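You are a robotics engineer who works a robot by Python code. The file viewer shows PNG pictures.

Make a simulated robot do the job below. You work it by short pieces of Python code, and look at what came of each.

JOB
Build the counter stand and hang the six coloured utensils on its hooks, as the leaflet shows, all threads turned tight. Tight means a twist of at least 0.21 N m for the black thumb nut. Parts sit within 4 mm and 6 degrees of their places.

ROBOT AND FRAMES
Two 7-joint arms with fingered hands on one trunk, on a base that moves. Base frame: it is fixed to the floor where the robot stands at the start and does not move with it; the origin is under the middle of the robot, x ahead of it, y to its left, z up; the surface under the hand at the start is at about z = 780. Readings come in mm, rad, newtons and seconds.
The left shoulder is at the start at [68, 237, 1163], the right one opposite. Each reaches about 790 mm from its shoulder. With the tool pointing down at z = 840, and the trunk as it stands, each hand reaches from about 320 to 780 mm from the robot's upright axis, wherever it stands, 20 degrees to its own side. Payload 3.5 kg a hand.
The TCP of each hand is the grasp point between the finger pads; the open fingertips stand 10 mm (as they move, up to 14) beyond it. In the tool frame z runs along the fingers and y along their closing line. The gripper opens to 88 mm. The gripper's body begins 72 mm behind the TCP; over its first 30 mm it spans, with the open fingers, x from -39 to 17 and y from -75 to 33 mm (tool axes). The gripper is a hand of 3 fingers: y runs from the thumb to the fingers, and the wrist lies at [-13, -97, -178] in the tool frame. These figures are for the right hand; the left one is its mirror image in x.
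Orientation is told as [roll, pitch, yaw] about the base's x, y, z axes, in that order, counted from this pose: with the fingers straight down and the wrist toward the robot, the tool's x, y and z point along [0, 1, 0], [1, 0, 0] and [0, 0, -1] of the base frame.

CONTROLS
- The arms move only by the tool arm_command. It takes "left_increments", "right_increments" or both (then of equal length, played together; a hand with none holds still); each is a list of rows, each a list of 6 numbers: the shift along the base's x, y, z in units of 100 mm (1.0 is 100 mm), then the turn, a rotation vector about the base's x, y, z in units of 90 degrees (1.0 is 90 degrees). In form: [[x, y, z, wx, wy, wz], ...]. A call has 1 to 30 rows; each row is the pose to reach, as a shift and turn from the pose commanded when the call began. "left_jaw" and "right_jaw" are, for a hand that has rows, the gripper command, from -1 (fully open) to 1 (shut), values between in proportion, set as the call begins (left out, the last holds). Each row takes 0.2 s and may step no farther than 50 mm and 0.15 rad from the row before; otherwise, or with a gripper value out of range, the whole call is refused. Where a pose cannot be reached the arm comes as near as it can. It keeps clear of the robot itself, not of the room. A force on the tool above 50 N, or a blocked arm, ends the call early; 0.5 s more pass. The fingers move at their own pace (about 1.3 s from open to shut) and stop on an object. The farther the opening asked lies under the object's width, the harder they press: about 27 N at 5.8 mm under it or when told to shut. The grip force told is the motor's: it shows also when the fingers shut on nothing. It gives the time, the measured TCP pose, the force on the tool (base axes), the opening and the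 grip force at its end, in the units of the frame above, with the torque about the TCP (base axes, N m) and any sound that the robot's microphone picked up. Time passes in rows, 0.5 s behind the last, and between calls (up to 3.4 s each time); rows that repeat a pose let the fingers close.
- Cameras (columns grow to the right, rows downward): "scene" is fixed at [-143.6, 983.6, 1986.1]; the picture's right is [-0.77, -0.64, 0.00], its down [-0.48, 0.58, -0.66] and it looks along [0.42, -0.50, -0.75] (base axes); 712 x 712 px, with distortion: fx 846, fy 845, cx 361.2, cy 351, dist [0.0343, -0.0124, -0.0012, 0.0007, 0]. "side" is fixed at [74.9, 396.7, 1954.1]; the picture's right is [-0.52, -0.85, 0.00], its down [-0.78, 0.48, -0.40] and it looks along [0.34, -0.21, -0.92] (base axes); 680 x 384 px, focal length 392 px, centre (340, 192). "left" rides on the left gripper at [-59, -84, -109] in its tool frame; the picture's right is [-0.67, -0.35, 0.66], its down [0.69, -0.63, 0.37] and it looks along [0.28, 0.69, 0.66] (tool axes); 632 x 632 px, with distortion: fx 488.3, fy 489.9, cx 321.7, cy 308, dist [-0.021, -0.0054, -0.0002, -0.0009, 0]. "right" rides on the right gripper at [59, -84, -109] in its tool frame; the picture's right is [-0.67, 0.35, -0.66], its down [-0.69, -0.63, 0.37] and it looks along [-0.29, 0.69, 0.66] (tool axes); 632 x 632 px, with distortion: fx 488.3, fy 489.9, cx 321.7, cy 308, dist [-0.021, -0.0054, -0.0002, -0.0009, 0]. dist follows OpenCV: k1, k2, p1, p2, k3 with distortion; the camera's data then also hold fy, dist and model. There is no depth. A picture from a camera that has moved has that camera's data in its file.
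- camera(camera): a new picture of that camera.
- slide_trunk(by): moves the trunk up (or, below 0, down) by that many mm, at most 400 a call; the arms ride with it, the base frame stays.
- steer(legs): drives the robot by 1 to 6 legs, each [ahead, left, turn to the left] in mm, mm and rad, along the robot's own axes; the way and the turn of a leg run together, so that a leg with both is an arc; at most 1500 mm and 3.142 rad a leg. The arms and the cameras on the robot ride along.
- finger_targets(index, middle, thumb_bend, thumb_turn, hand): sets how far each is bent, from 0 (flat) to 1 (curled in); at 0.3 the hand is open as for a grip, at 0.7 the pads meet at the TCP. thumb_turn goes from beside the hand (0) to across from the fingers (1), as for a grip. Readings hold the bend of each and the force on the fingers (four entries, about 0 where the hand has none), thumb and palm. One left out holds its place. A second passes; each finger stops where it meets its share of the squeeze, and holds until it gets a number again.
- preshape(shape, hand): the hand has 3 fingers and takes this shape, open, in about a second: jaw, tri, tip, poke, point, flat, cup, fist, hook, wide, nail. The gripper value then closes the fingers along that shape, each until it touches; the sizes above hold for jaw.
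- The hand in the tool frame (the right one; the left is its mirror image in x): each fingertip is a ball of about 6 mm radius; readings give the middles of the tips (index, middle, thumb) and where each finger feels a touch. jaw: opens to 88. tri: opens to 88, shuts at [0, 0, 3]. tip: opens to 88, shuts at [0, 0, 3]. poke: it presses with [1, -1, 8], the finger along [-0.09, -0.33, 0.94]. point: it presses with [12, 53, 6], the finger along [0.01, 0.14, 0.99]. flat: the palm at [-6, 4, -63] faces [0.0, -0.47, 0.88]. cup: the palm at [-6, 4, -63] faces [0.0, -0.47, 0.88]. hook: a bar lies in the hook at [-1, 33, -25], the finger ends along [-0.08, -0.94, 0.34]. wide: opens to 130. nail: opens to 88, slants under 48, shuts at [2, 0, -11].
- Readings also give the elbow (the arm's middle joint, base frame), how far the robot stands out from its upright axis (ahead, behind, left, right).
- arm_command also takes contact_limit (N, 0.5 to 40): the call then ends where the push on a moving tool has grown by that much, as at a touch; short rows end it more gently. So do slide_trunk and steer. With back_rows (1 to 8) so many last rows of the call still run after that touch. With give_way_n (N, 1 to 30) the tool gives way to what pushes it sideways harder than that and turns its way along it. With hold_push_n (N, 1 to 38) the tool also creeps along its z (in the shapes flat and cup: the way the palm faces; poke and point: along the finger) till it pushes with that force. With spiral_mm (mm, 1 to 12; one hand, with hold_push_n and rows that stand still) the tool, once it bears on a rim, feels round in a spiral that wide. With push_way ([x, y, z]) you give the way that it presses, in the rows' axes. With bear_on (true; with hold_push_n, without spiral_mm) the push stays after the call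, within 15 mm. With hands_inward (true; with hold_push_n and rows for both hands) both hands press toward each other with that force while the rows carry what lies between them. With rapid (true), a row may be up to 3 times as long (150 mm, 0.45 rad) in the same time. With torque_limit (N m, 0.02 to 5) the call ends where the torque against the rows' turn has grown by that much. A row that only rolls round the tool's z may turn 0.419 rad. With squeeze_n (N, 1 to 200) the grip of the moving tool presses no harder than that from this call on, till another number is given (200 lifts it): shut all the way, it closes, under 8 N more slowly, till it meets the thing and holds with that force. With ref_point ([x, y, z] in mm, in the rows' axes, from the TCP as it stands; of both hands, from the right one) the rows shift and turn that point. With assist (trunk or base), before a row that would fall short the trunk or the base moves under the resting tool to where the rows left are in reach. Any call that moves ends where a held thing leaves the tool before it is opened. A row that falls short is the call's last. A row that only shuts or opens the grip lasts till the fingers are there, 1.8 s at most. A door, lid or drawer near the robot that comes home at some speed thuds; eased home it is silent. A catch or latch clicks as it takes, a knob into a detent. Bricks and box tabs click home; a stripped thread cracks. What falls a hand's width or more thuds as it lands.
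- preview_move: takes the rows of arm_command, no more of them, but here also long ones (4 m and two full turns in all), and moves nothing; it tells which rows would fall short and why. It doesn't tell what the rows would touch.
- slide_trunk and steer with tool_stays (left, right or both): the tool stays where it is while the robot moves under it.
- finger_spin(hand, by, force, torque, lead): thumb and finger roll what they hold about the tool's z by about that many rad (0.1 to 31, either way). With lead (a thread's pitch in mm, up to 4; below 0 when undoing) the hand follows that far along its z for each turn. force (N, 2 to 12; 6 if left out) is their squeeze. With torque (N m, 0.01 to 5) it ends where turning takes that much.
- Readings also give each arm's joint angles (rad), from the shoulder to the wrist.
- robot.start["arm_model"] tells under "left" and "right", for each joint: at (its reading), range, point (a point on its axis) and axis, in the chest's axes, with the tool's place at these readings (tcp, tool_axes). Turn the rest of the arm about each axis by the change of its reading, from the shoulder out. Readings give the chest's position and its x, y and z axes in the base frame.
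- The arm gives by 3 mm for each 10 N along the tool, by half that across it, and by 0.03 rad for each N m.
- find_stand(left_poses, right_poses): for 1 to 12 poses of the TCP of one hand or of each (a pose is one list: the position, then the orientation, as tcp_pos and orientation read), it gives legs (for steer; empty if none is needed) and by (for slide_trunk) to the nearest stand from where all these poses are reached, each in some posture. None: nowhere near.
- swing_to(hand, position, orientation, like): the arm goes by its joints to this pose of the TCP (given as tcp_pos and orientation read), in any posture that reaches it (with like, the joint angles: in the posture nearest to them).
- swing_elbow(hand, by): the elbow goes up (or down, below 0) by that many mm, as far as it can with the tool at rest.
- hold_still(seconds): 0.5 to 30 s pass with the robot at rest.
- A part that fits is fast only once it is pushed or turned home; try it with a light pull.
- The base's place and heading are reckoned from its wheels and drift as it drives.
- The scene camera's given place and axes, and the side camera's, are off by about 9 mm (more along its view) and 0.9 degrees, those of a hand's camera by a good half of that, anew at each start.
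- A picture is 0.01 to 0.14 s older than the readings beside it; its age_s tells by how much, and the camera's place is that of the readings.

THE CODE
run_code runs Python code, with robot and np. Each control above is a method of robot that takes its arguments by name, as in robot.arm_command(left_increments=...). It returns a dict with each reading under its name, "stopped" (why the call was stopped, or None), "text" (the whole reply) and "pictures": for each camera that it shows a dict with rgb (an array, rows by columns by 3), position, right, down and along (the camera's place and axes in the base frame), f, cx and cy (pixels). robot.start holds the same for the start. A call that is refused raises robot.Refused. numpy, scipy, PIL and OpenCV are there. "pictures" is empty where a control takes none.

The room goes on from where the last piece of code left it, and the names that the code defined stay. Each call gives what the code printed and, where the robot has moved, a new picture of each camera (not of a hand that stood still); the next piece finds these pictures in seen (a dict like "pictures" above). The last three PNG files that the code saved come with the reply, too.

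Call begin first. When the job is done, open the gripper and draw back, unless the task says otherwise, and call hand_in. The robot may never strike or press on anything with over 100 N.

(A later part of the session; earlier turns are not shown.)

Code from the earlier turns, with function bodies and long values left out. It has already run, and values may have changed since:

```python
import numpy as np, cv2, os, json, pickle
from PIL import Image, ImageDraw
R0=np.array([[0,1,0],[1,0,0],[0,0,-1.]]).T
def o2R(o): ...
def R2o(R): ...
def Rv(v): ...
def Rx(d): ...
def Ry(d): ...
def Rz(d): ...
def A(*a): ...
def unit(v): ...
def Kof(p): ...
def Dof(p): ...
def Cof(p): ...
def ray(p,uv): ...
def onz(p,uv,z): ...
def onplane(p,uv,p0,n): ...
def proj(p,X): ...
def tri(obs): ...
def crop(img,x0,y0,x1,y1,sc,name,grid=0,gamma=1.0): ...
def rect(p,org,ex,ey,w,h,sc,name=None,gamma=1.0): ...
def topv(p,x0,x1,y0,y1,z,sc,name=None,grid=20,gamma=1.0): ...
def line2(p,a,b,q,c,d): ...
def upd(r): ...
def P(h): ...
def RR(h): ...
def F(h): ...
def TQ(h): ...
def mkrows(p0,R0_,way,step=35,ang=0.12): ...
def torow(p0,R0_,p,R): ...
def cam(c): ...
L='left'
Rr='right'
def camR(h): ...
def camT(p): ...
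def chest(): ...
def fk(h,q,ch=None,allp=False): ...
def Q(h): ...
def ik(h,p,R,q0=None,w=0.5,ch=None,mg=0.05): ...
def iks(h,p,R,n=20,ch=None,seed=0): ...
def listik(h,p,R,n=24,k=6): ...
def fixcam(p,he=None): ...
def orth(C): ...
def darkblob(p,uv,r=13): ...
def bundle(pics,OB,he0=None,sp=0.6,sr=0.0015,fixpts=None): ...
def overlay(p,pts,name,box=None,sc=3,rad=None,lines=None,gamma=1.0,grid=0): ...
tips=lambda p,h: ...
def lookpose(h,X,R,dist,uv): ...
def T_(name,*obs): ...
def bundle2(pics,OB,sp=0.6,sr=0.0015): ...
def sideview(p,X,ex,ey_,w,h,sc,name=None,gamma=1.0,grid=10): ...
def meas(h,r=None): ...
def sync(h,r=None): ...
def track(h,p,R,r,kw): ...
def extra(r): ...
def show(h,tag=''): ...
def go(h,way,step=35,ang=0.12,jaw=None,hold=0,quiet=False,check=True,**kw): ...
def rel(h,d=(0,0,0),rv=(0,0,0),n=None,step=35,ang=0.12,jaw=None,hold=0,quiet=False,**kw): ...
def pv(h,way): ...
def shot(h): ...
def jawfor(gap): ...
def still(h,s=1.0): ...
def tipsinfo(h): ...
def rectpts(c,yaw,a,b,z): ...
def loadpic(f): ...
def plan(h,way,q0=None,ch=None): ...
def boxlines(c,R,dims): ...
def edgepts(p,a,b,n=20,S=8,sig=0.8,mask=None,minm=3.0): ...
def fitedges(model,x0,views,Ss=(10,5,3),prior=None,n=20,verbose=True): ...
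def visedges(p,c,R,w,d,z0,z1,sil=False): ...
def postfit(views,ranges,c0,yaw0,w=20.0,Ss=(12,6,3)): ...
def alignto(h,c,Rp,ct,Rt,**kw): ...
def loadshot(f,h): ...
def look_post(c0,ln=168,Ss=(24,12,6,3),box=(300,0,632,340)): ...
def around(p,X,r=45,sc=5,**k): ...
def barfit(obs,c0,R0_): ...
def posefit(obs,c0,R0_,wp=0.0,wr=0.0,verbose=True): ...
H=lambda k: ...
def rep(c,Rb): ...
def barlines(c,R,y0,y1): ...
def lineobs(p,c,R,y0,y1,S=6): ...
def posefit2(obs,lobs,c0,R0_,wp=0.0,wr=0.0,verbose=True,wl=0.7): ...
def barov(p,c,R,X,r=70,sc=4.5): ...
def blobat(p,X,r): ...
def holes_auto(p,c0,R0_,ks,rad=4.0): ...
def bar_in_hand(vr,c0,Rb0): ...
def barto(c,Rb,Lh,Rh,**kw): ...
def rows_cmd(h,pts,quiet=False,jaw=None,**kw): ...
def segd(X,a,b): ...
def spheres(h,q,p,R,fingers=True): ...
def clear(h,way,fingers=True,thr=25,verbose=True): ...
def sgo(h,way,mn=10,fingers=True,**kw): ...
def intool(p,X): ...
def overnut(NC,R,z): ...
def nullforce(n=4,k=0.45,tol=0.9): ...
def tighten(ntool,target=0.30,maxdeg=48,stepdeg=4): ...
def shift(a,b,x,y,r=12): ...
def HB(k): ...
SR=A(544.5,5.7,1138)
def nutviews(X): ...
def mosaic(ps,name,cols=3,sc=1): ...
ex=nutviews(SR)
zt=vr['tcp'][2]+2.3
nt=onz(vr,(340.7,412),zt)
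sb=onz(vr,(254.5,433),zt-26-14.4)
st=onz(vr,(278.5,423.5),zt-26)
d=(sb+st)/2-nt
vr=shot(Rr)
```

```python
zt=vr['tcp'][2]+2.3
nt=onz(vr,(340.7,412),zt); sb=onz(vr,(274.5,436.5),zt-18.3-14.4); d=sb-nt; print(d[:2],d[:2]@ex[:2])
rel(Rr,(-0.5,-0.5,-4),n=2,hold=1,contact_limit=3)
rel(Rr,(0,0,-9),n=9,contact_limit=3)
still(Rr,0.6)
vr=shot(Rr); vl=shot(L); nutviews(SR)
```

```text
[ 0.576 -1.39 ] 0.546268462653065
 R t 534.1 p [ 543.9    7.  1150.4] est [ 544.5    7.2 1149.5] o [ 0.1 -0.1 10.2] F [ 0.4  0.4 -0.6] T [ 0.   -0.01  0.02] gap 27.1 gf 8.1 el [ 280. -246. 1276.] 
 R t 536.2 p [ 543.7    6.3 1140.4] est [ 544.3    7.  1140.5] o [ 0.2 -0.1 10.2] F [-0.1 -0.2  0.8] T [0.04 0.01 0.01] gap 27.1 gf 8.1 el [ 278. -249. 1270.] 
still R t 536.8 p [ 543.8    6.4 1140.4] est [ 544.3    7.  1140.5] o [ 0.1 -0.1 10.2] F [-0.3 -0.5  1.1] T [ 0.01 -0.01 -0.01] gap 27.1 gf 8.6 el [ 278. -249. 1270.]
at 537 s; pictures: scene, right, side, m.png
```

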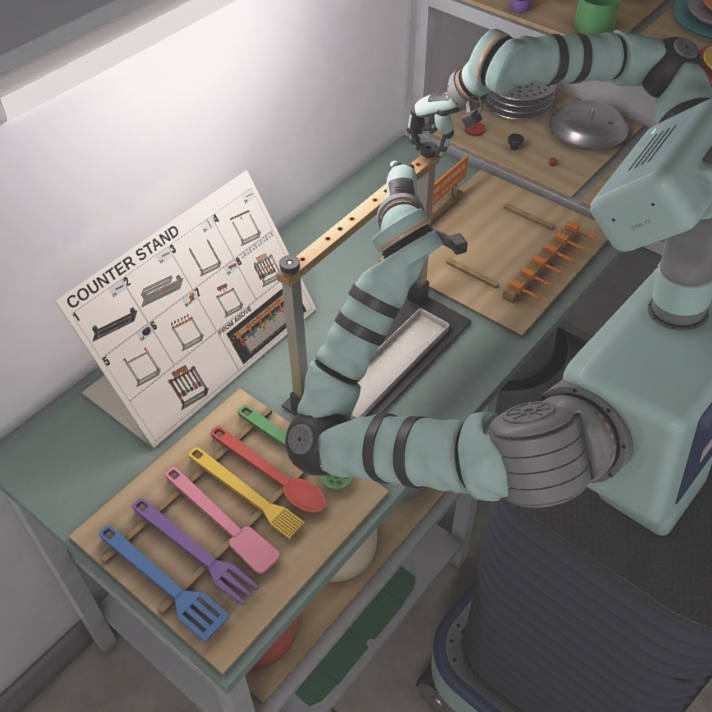

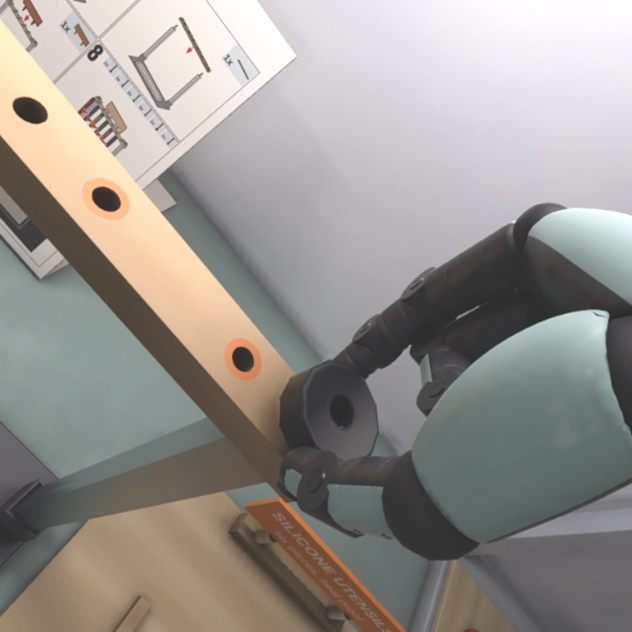

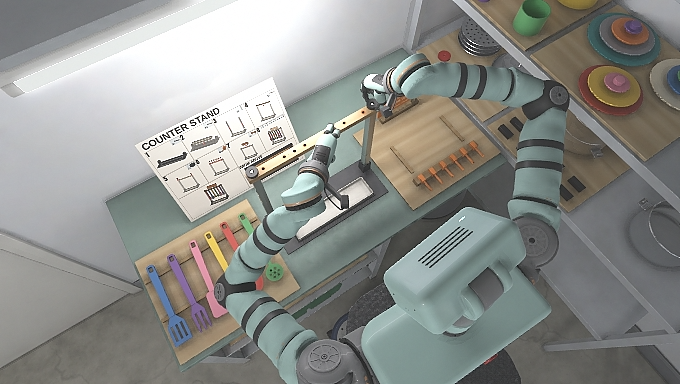

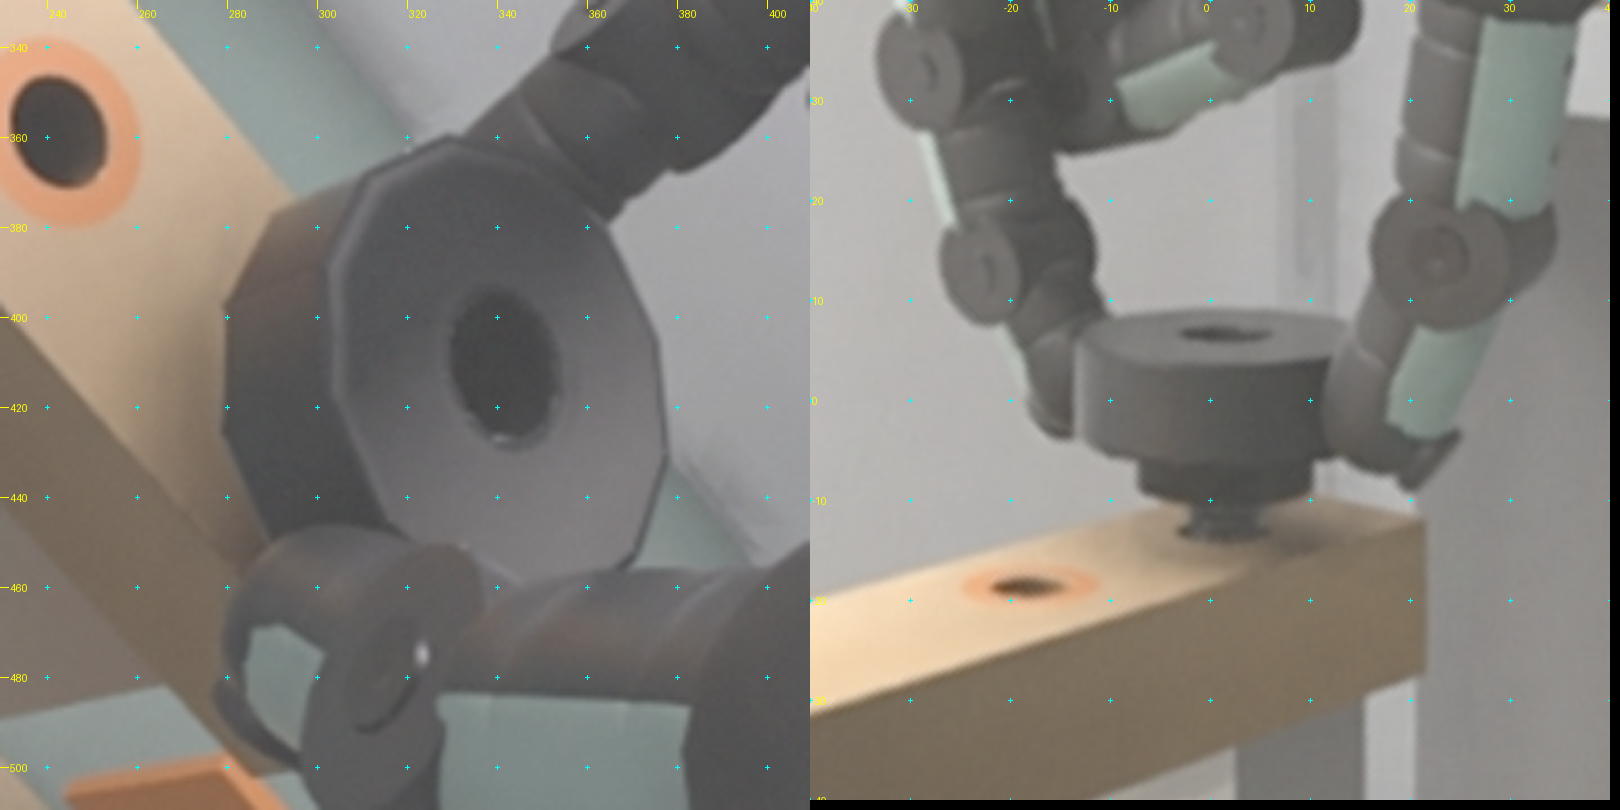

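```python
r=upd(robot.finger_spin(hand=Rr,by=13,force=7,lead=1.25,torque=0.12)); sync(Rr); show(Rr); extra(r); tipsinfo(Rr)
vr=shot(Rr); vl=shot(L); nutviews(SR)
```

```text
R t 576.7 p [ 543.8    6.8 1136.6] est [ 543.8    6.8 1136.6] o [ 0.1 -0.1 10.2] F [-0.5  0.5 -0.4] T [ 0.03 -0.02  0.02] gap 33.2 gf 0.1 el [ 278. -248. 1269.] 
   | fingers rolled: 12.985 / strokes: 20
   tips [[5.9, 20.8, 3.3], [-6.8, -2.3, -42.8], [-5.3, -22.5, 1.6]] ff [0.1, 0.1, 0.1, 0.1, 0.0, 0.1] bend [0.57, 0.96, 0.56, 1.0]
at 577 s; pictures: scene, right, side, m.png
```

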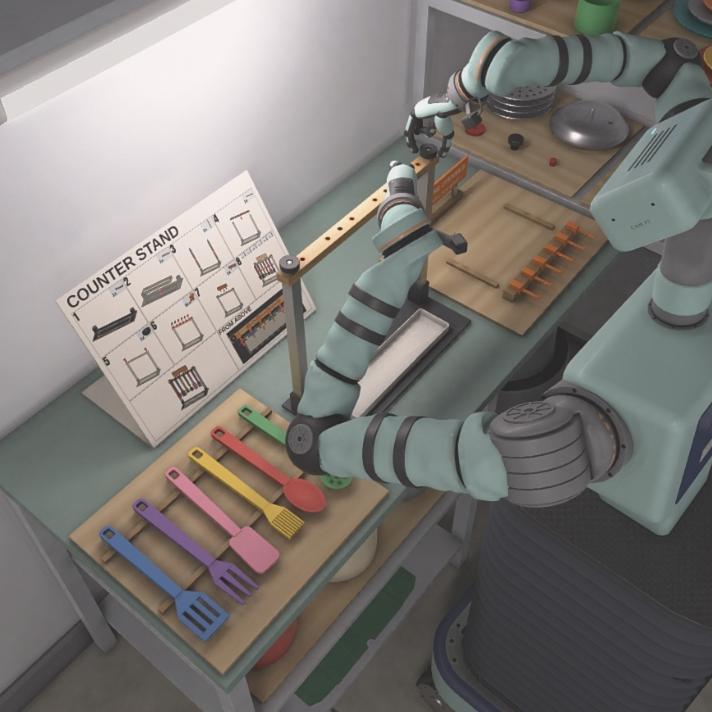

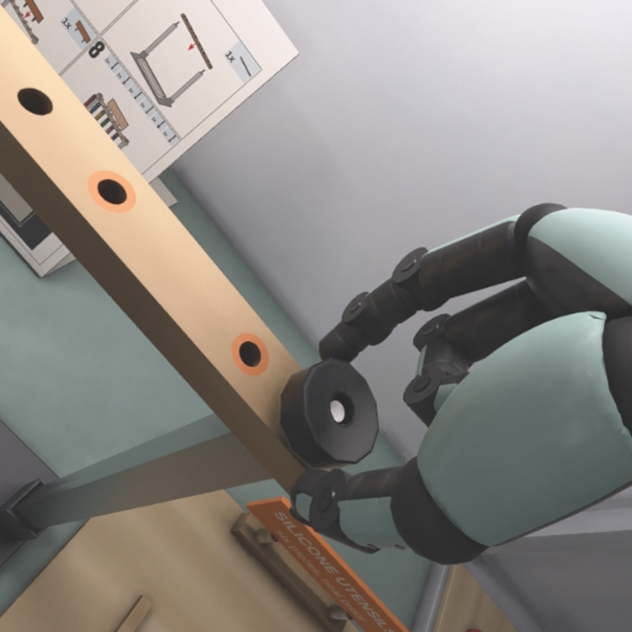

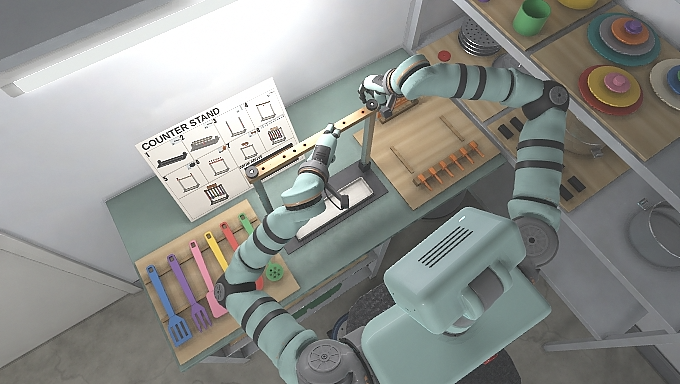

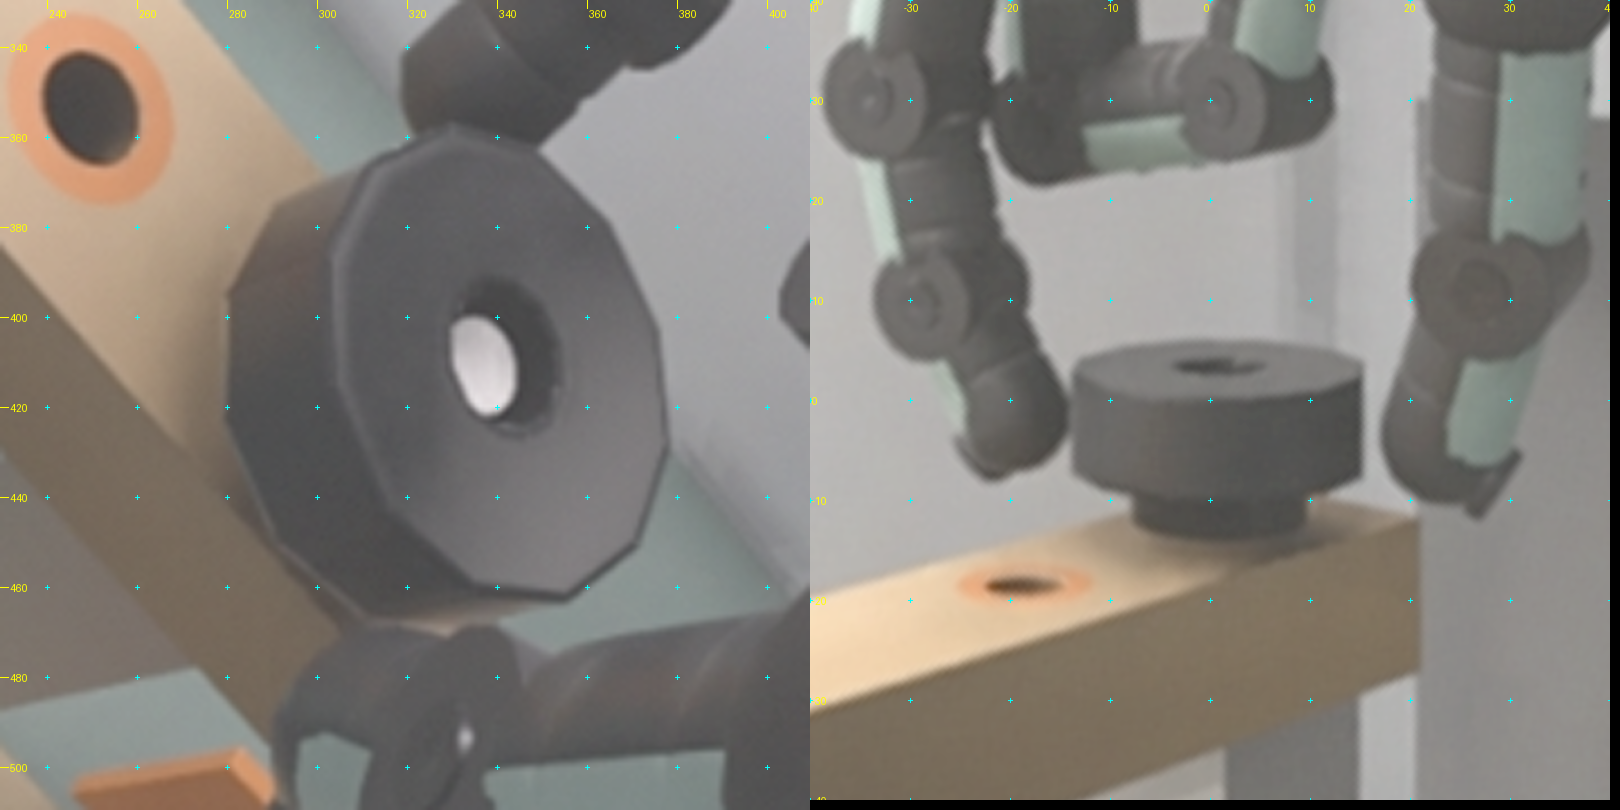

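```python
r=upd(robot.finger_spin(hand=Rr,by=9,force=7,lead=1.25,torque=0.08)); sync(Rr); show(Rr); extra(r); tipsinfo(Rr)
vr=shot(Rr); vl=shot(L); nutviews(SR)
```

```text
R t 599.5 p [ 543.6    7.8 1135.8] est [ 543.6    7.8 1135.8] o [ 0.1 -0.1 10.2] F [ 0.6 -0.2 -0.6] T [0.02 0.   0.03] gap 33.8 gf 0.1 el [ 278. -248. 1269.] STOP: the twist at the wrist rose to the torque asked for
   | fingers rolled: 7.173 / strokes: 10
   tips [[-0.3, 22.4, 2.9], [-7.2, -3.7, -42.9], [0.7, -23.3, 1.7]] ff [0.0, 0.1, 0.0, 0.0, 0.1, 0.0] bend [0.54, 0.96, 0.54, 1.0]
at 600 s; pictures: scene, side, m.png
```

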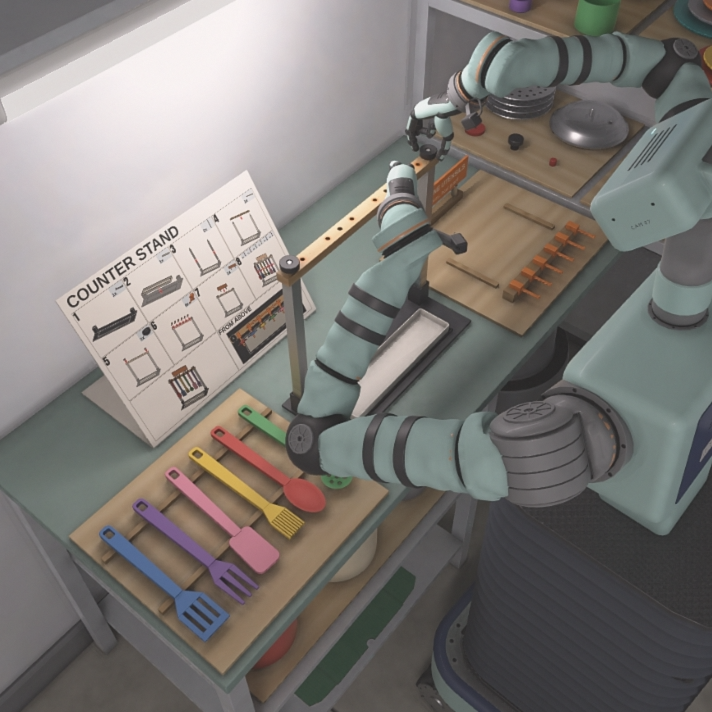

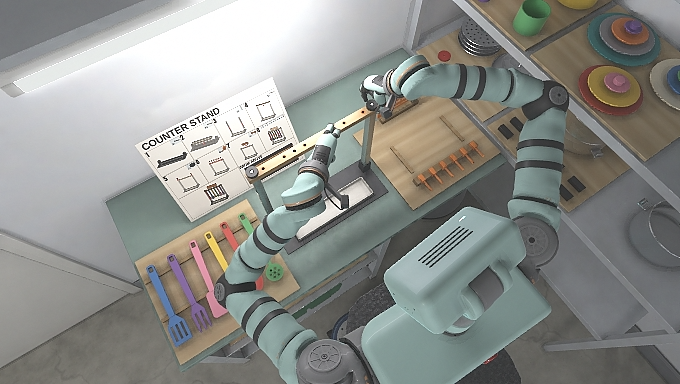

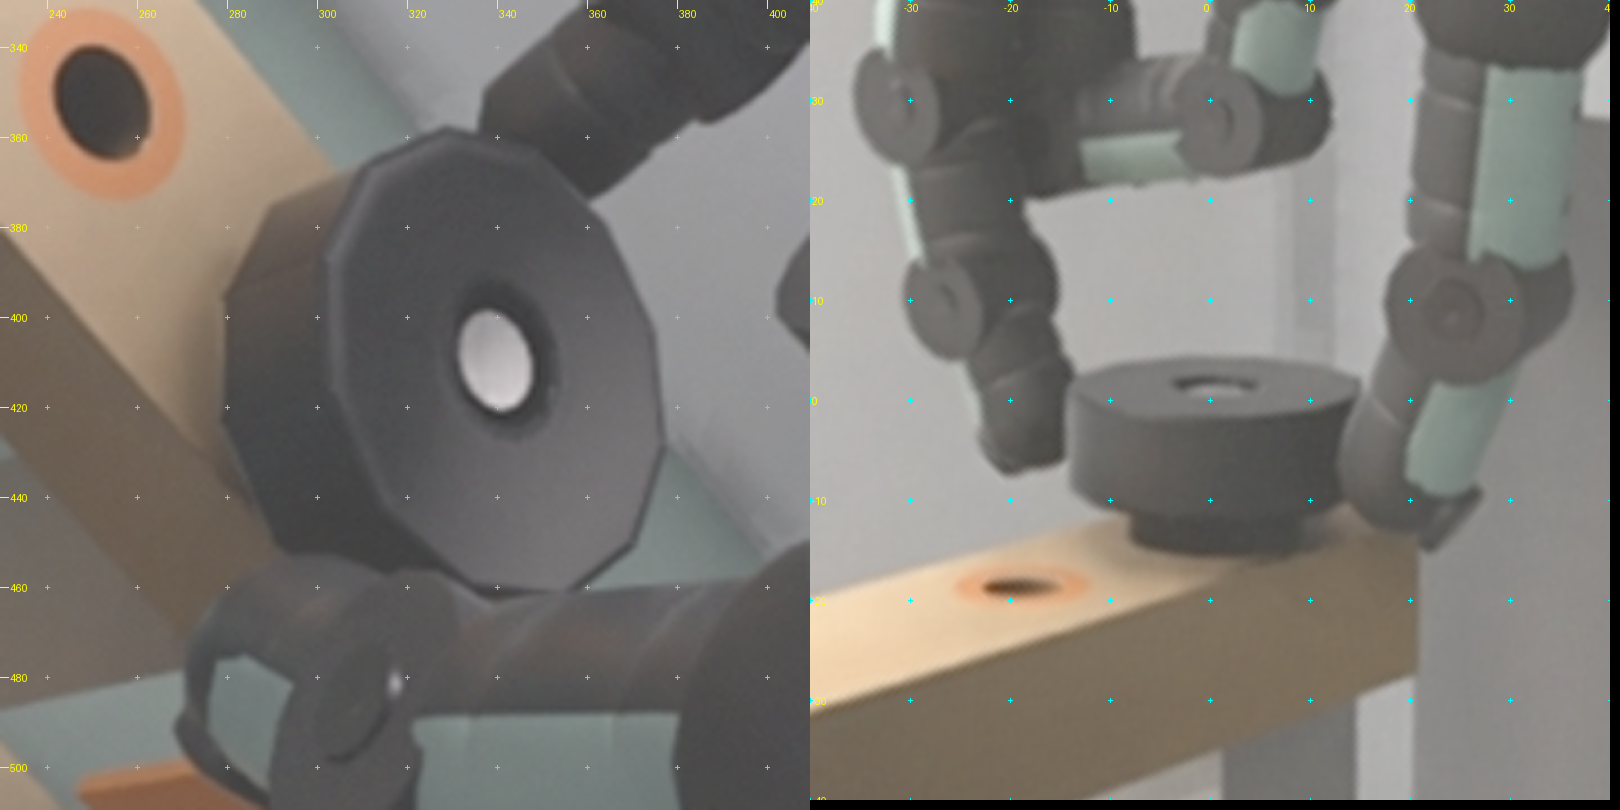

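```python
v0=vr
r=upd(robot.finger_spin(hand=Rr,by=1.5,force=12,lead=1.25,torque=0.3)); sync(Rr); show(Rr); extra(r); tipsinfo(Rr); print(r['text'])
vr=shot(Rr); vl=shot(L); nutviews(SR)
```

```text
R t 630.5 p [ 545.2    6.4 1137.7] est [ 545.2    6.4 1137.7] o [-0.3  0.  28.9] F [ 0.8 -0.4  0.3] T [-0.02  0.    0.02] gap 46.1 gf 0.1 el [ 276. -257. 1253.] STOP: the twist at the wrist rose to the torque asked for
   | fingers rolled: 1.012 / strokes: 2
   tips [[0.0, 28.6, 4.1], [-7.3, -3.0, -40.5], [-0.1, -30.6, 2.7]] ff [0.0, 0.0, 0.0, 0.0, 0.1, 0.0] bend [0.49, 0.93, 0.49, 1.0]
time_s: 630.5
left_tcp_pos: [484.0, 154.5, 1165.7]
left_orientation: [0.003, -0.692, -0.788]
left_wrist_force: [-0.7, -0.2, 0.5]
left_wrist_torque: [-0.04, -0.01, -0.05]
left_finger_gap: 21.0
left_grip_force: 0.0
left_shape: jaw
left_bend: [0.6, 0.6, 0.61, 1.0]
left_finger forces: [0.0, 0.1, 0.0, 0.0, 0.1, 0.0]
left_fingertips: [[-4.8, 17.1, 2.8], [9.1, 17.5, 4.0], [0.3, -18.0, 2.6]]
left_joint angles: [1.094, 0.546, -0.483, 2.171, 1.042, -1.421, 0.991]
left_elbow: [325.1, 515.2, 1055.3]
right_tcp_pos: [545.2, 6.4, 1137.7]
right_orientation: [-0.006, 0.0, 0.504]
right_wrist_force: [0.8, -0.4, 0.3]
right_wrist_torque: [-0.02, 0.0, 0.02]
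right_finger_gap: 46.1
right_grip_force: 0.1
right_shape: tip
right_bend: [0.49, 0.93, 0.49, 1.0]
right_finger forces: [0.0, 0.0, 0.0, 0.0, 0.1, 0.0]
right_fingertips: [[0.0, 28.6, 4.1], [-7.3, -3.0, -40.5], [-0.1, -30.6, 2.7]]
right_joint angles: [1.635, 1.225, -1.082, 1.77, 1.943, -1.415, 0.871]
right_elbow: [276.2, -256.8, 1252.7]
trunk travel left (down, up): [-245.0, 209.0]
robot x, y, heading: [0.1, 181.2, -0.0]
stands out: [586.0, 230.0, 398.0, 508.0]
chest position: [8.4, 182.5, 1169.1]
chest axes: [[0.9928, -0.0012, -0.1199], [0.0013, 1.0, 0.0006], [0.1199, -0.0008, 0.9928]]
fingers rolled: 1.012
strokes: 2
stopped: the twist at the wrist rose to the torque asked for
at 631 s; pictures: scene, right, side, m.png
```

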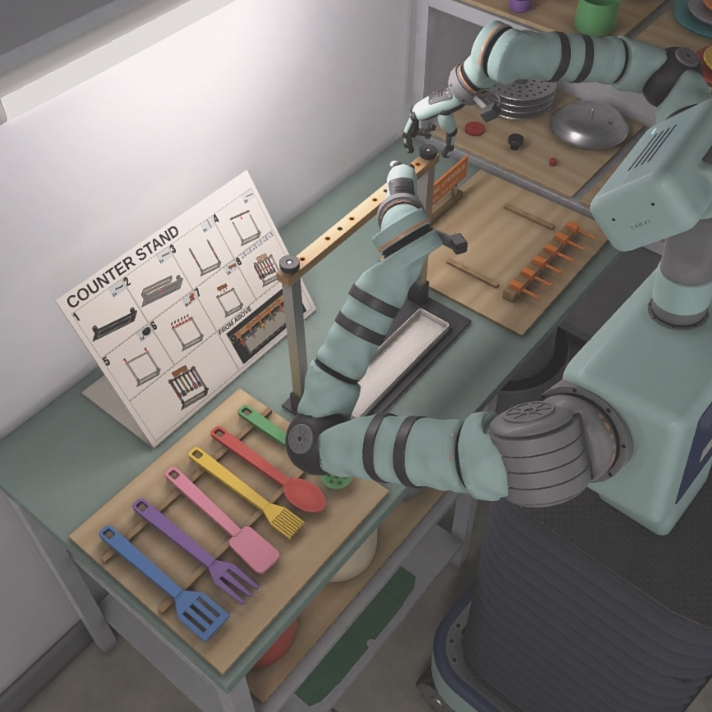

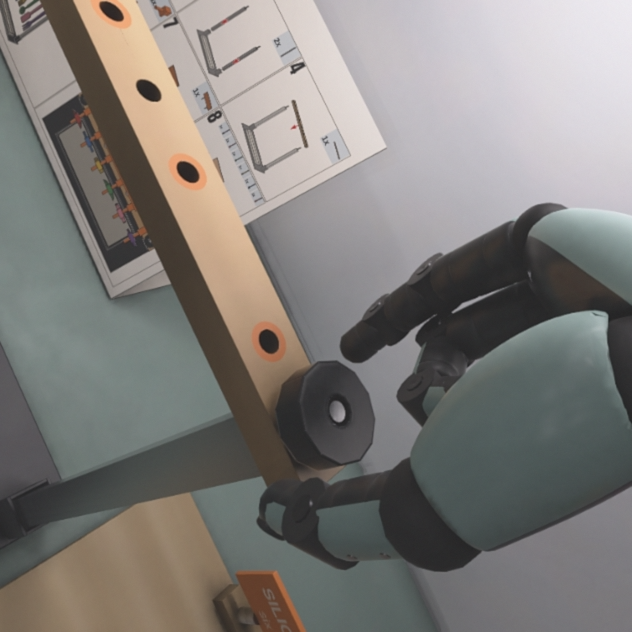

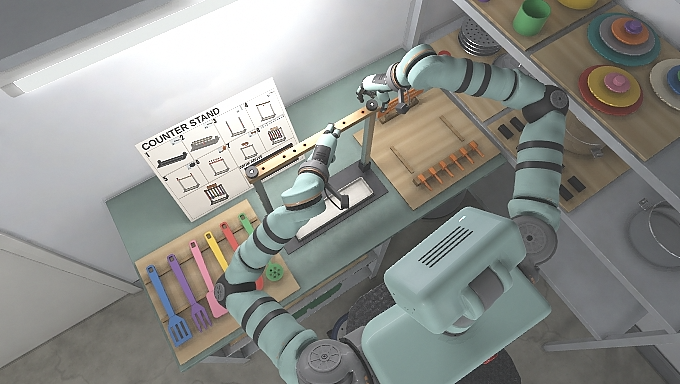

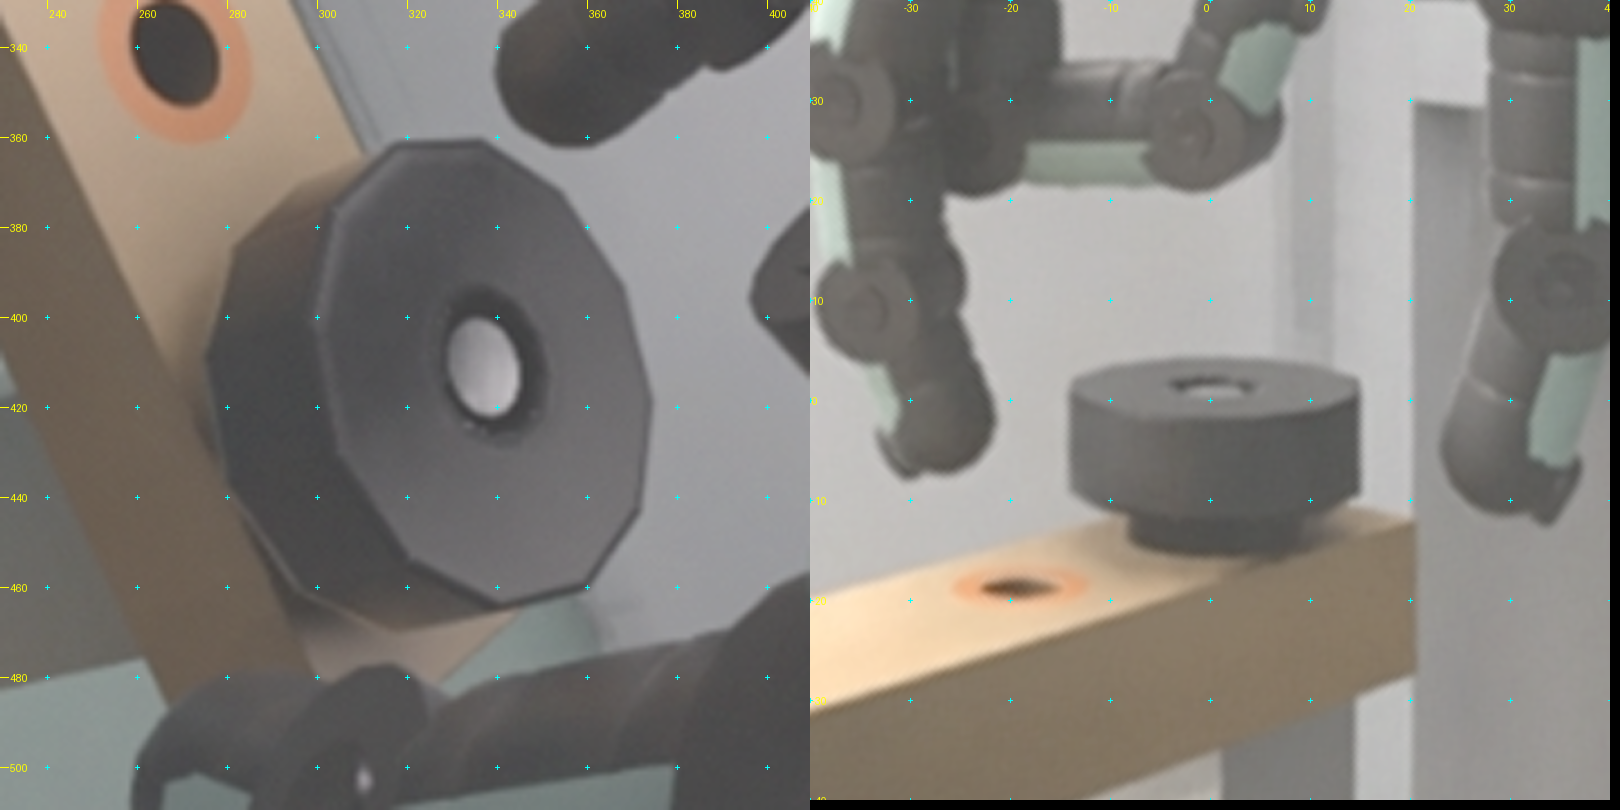

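```python
def nutangle(p,c,z=1138.3):
    im=np.array(topv(p,c[0]-22,c[0]+22,c[1]-22,c[1]+22,z,14,None,0,0.6)); return im
mosaic([nutangle(v0,SR),nutangle(vr,SR)],'m.png',2)
```

```text
at 631 s; pictures: m.png
```

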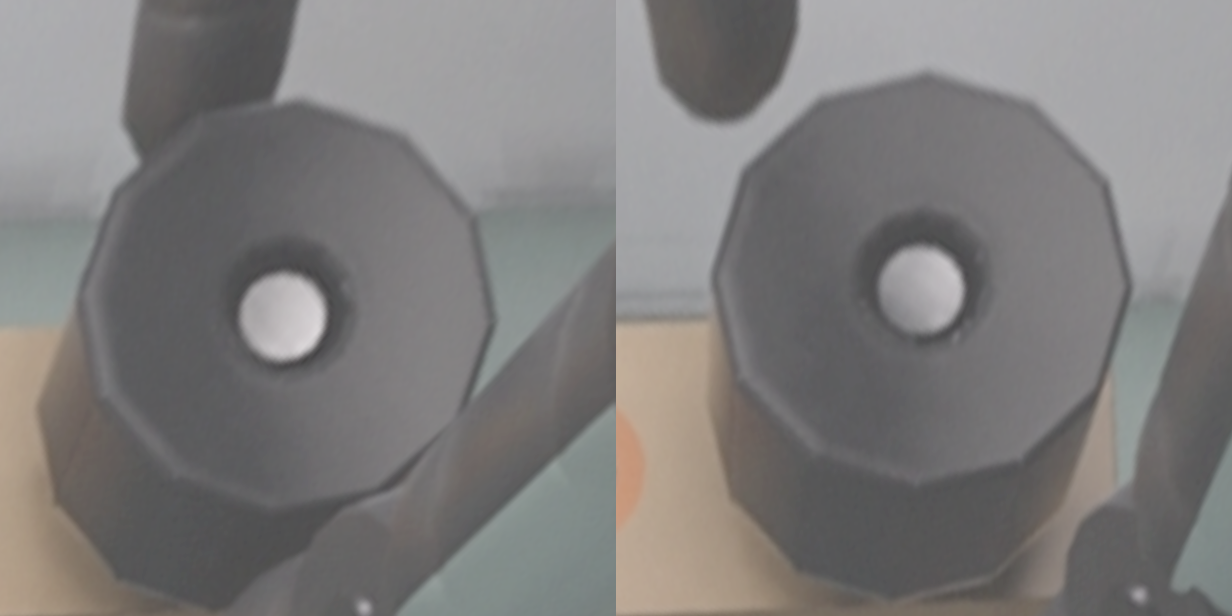

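```python
v0=vr
r=upd(robot.finger_spin(hand=Rr,by=0.6,force=12,lead=1.25,torque=0.28)); sync(Rr); show(Rr); extra(r); tipsinfo(Rr)
vr=shot(Rr); vl=shot(L); mosaic([nutangle(v0,SR),nutangle(vr,SR)],'m.png',2)
```

```text
R t 649.7 p [ 543.8    6.  1135.8] est [ 543.8    6.  1135.8] o [-0.5  0.2 26.8] F [ 0.6 -0.2  1.2] T [-0.01  0.01 -0.01] gap 47.3 gf 0.0 el [ 275. -261. 1249.] STOP: the twist at the wrist rose to the torque asked for
   | fingers rolled: 0.419 / strokes: 2
   tips [[-0.1, 29.6, 2.8], [-8.0, -3.4, -40.4], [0.4, -29.7, 2.2]] ff [0.0, 0.0, 0.0, 0.1, 0.0, 0.0] bend [0.48, 0.93, 0.5, 1.0]
at 650 s; pictures: scene, side, m.png
```

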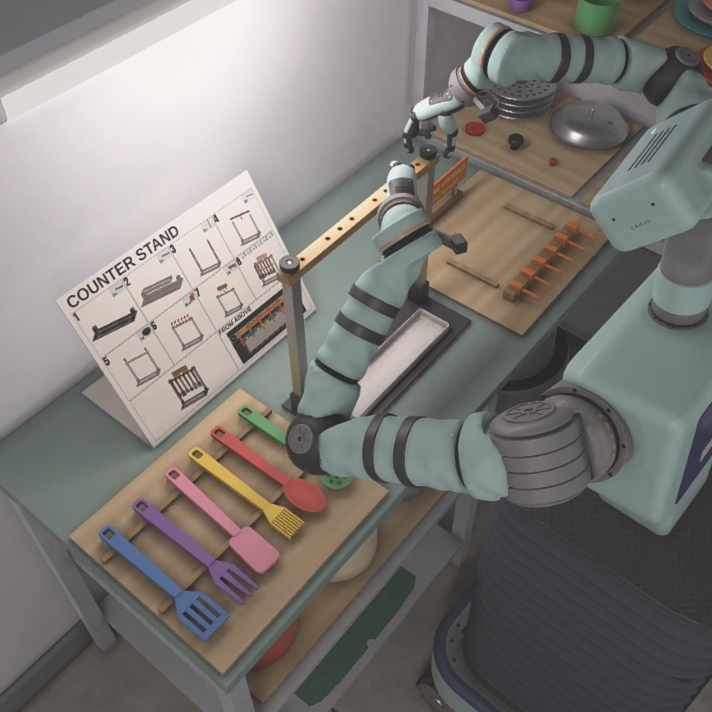

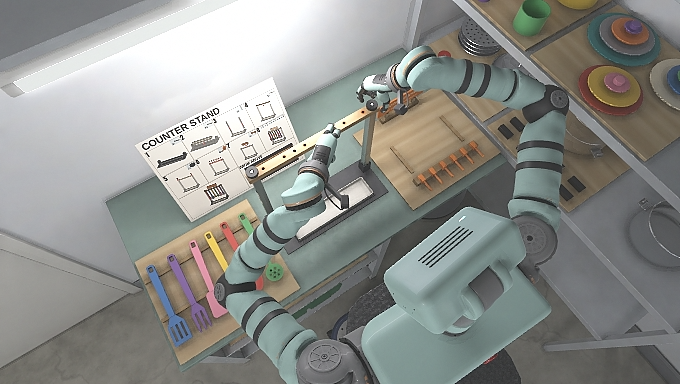

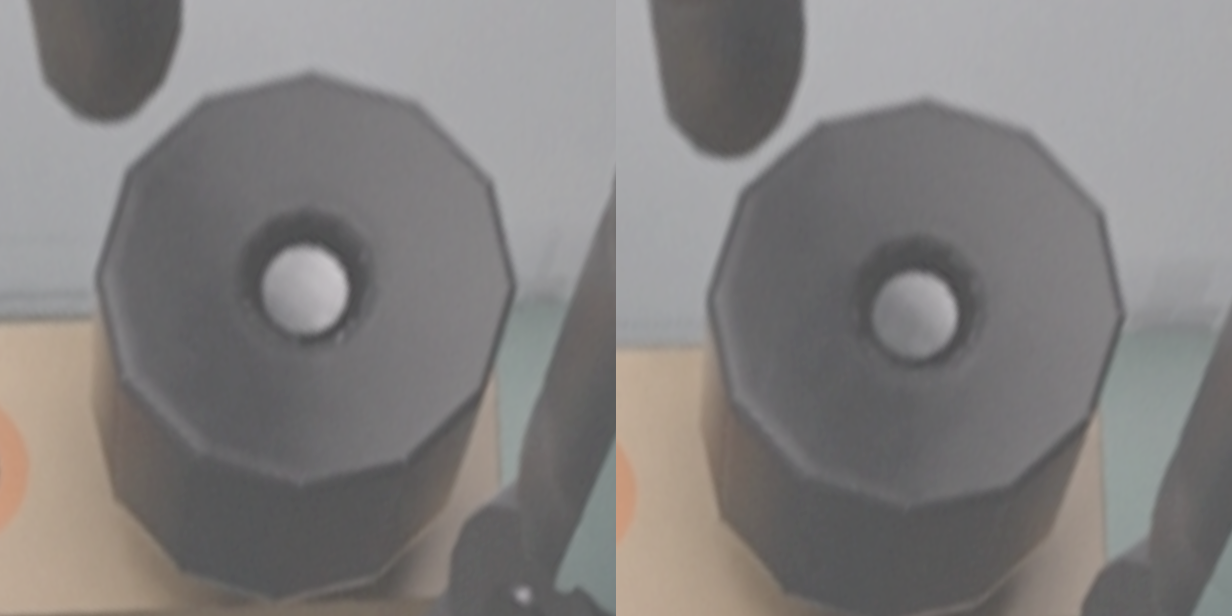

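```python
go(Rr,(P(Rr)+A(0,0,60),Rz(20)@R0),hold=0)
SL=A(530.3,349.5,1138)
Rl=Rz(-15)@R0
way=[(A(460,230,1210),Rz(-35)@Ry(-25)@R0),(A(530,349,1200),Rl)]
plan(L,way)
sgo(L,way,hold=0)
r=upd(robot.preshape(shape='tip',hand=L)); sync(L)
sgo(L,(A(530.3,349.5,1175),Rl),jaw=jawfor(46),hold=2,mn=0)
for yw in(-50,-30,20,40,60): print(yw,pv(L,(A(530.3,349.5,1136.5),Rz(yw)@R0))[:150])
vl=shot(L); Image.fromarray(nutangle(vl,SL)).save('m.png'); tipsinfo(L)
for yaw,pit,d in [(45,-40,285),(30,-40,285)]:
    Rw=Rz(yaw)@Ry(pit)@R0; pw=lookpose(Rr,SL,Rw,d,(170,270)); print(yaw,pw); plan(Rr,[(A(480,20,1210),Rz(20)@Ry(-20)@R0),(pw,Rw)])
```

```text
R t 650.6 p [ 544.6    6.5 1197.3] est [ 544.     6.1 1196.2] o [ 0.  -0.2 20.5] F [ 0.1 -0.2  0.8] T [0.02 0.01 0.01] gap 47.3 gf 0.0 el [ 273. -245. 1281.] 
[ 460.  230. 1210.] [ 1.35  0.84 -0.46  2.19  1.57 -1.8   1.35] err 0.0 el [ 329.  563. 1157.] wr [ 334.  334. 1330.]
[ 530.  349. 1200.] [ 1.52  1.   -0.63  1.73  1.98 -2.08  1.4 ] err 0.0 el [ 313.  587. 1216.] wr [ 440.  386. 1378.]
 L t 653.3 p [ 529.5  349.  1198.6] est [ 529.9  349.  1199.6] o [  0.1   0.2 -15. ] F [0.8 1.  0.2] T [-0.01  0.    0.05] gap 21.0 gf 0.1 el [ 312.  590. 1214.] 
 L t 655.3 p [ 530.1  348.4 1176.2] est [ 530.2  349.2 1175.3] o [  0.1   0.1 -15. ] F [-0.5  0.5  0.3] T [ 0.   -0.03  0.01] gap 37.7 gf 0.0 el [ 313.  592. 1199.] 
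-50 every row is in reach
left fingertips at the last pose, as now bent (base frame): [[545.0, 329.0, 1134.0], [535.0, 356.0, 1178.0], [516.0, 366.0, 1135
-30 every row is in reach
left fingertips at the last pose, as now bent (base frame): [[551.0, 336.0, 1134.0], [532.0, 357.0, 1178.0], [511.0, 360.0, 1135
20 every row is in reach
left fingertips at the last pose, as now bent (base frame): [[553.0, 357.0, 1134.0], [525.0, 355.0, 1178.0], [508.0, 340.0, 1135
40 every row is in reach
left fingertips at the last pose, as now bent (base frame): [[549.0, 364.0, 1134.0], [523.0, 353.0, 1178.0], [512.0, 333.0, 1135
60 every row is in reach
left fingertips at the last pose, as now bent (base frame): [[543.0, 370.0, 1134.0], [522.0, 350.0, 1178.0], [518.0, 328.0, 1135
   tips [[-1.2, 24.8, 2.3], [7.5, -3.4, -41.4], [0.1, -23.7, 1.4]] ff [0.0, 0.1, 0.0, 0.1, 0.0, 0.0] bend [0.53, 0.94, 0.53, 1.0]
45 [ 458.726  202.714 1175.863]
[ 480.   20. 1210.] [ 1.7   1.45 -0.98  2.2   1.66 -1.33  1.34] err 0.0 el [ 220. -295. 1276.] wr [ 342.  -44. 1344.]
[ 459.  203. 1176.] [ 1.48  1.   -0.95  2.28  0.92 -1.07  1.45] err 0.0 el [ 317. -221. 1196.] wr [ 334.   60. 1250.]
30 [ 423.174  226.241 1175.863]
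[ 480.   20. 1210.] [ 1.7   1.45 -0.98  2.2   1.66 -1.33  1.34] err 0.0 el [ 220. -295. 1276.] wr [ 342.  -44. 1344.]
[ 423.  226. 1176.] [ 1.74  0.82 -1.13  2.38  1.02 -1.71  2.06] err 0.0 el [ 345. -155. 1242.] wr [ 266.  121. 1250.]
at 655 s; pictures: scene, right, left, side, m.png
```

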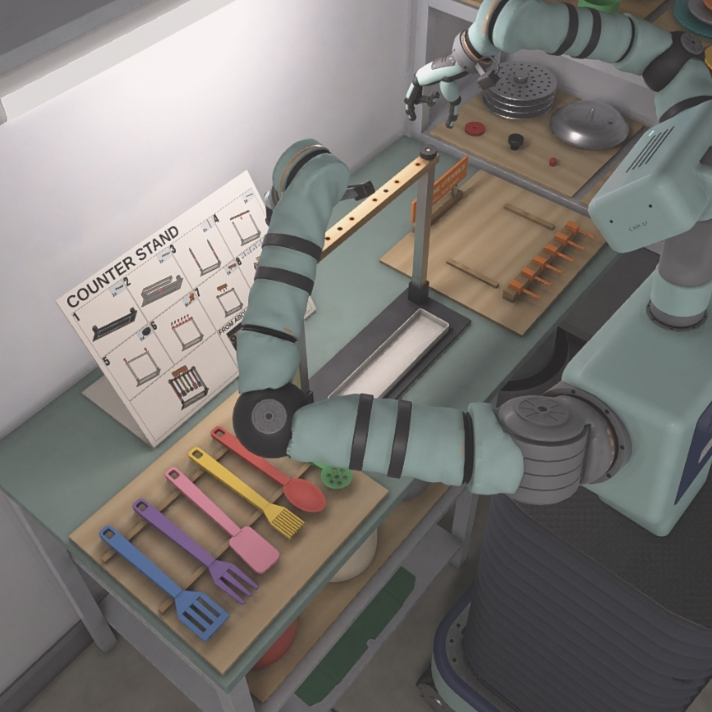

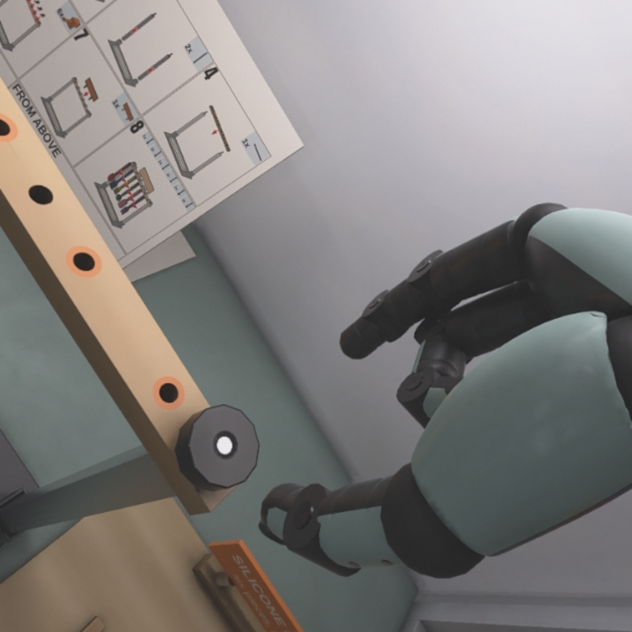

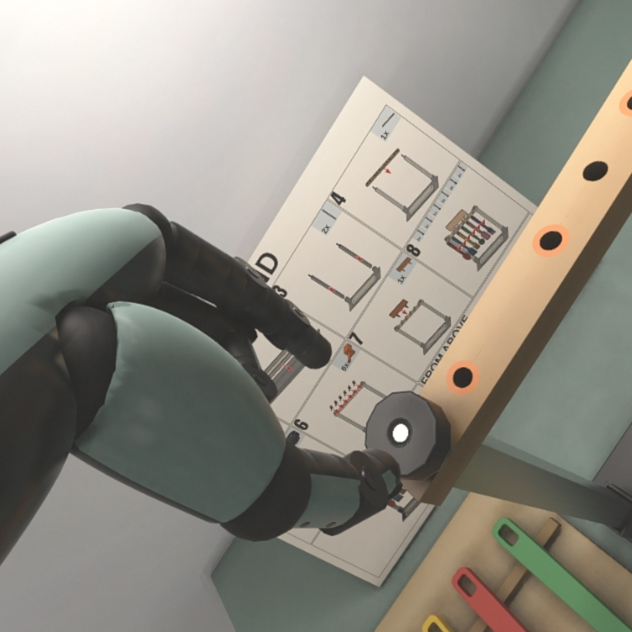

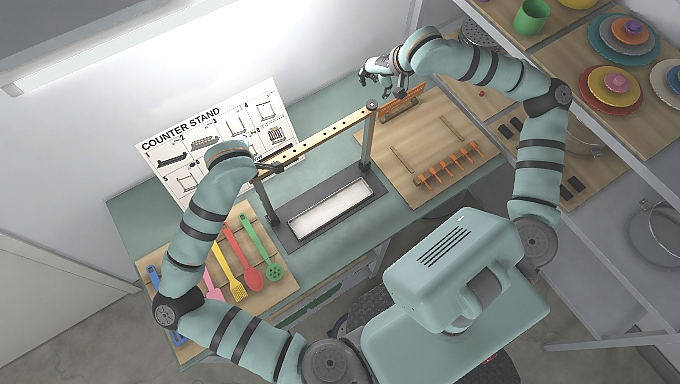

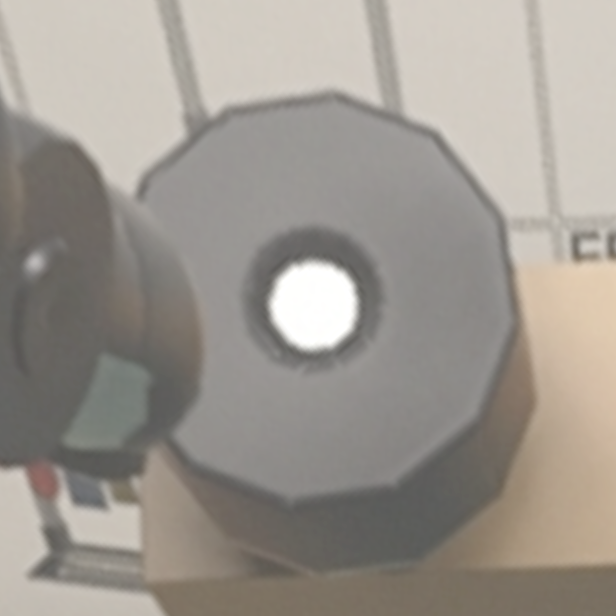

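```python
SL=A(530.9,349.1,1138)
Rw=Rz(45)@Ry(-40)@R0; pw=lookpose(Rr,SL,Rw,305,(170,270))
sgo(Rr,[(A(480,20,1210),Rz(20)@Ry(-20)@R0),(pw,Rw)],jaw=0.5,hold=0)
rel(L,(0,0,0),n=1,hold=3,jaw=jawfor(48)); tipsinfo(L)
go(L,(A(531.4,349.1,1150),Rl),step=10,hold=1)
go(L,(A(531.4,349.1,1136.3),Rl),step=4,hold=1,contact_limit=3)
vr=shot(Rr); vl=shot(L)
def nutviewsL(X):
    n=unit(np.r_[(vr['position']-X)[:2],0]); ex=np.cross(A(0,0,1),n)
    mosaic([topv(vl,X[0]-40,X[0]+40,X[1]-40,X[1]+40,1138.3,10,None,10,0.7),sideview(vr,X,ex,A(0,0,-1),80,80,10,None,0.7,10)],'m.png',2); return ex
nutviewsL(SL); print(vl['tcp'])
```

```text
R t 658.4 p [ 445.8  188.1 1180.5] est [ 445.3  188.8 1180.3] o [ -0.1 -40.2  45. ] F [ 0.6 -0.6 -0.5] T [-0.03  0.01  0.  ] gap 21.1 gf 0.0 el [ 305. -237. 1210.] 
 L t 659.4 p [ 530.1  348.8 1176. ] est [ 530.2  349.1 1175.5] o [  0.1   0.1 -15. ] F [-0.3  0.7  0.7] T [ 0.01 -0.01  0.  ] gap 47.6 gf 0.1 el [ 311.  592. 1199.] 
   tips [[-0.2, 30.5, 2.9], [7.8, -3.3, -40.1], [-0.3, -29.5, 2.2]] ff [0.1, 0.1, 0.1, 0.0, 0.0, 0.0] bend [0.48, 0.93, 0.49, 1.0]
 L t 660.4 p [ 531.5  349.1 1150.2] est [ 531.4  349.1 1150. ] o [  0.1   0.1 -15. ] F [ 0.2  1.4 -0.7] T [-0.01 -0.01 -0.04] gap 47.6 gf 0.0 el [ 310.  592. 1181.] 
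 L t 661.6 p [ 532.1  348.7 1135.4] est [ 531.6  349.  1136.1] o [  0.1   0.1 -15. ] F [ 0.1  0.4 -0.6] T [ 0.01 -0.02  0.02] gap 47.6 gf 0.1 el [ 306.  596. 1173.] 
[ 531.711  348.767 1135.88 ]
at 662 s; pictures: scene, right, left, side, m.png
```

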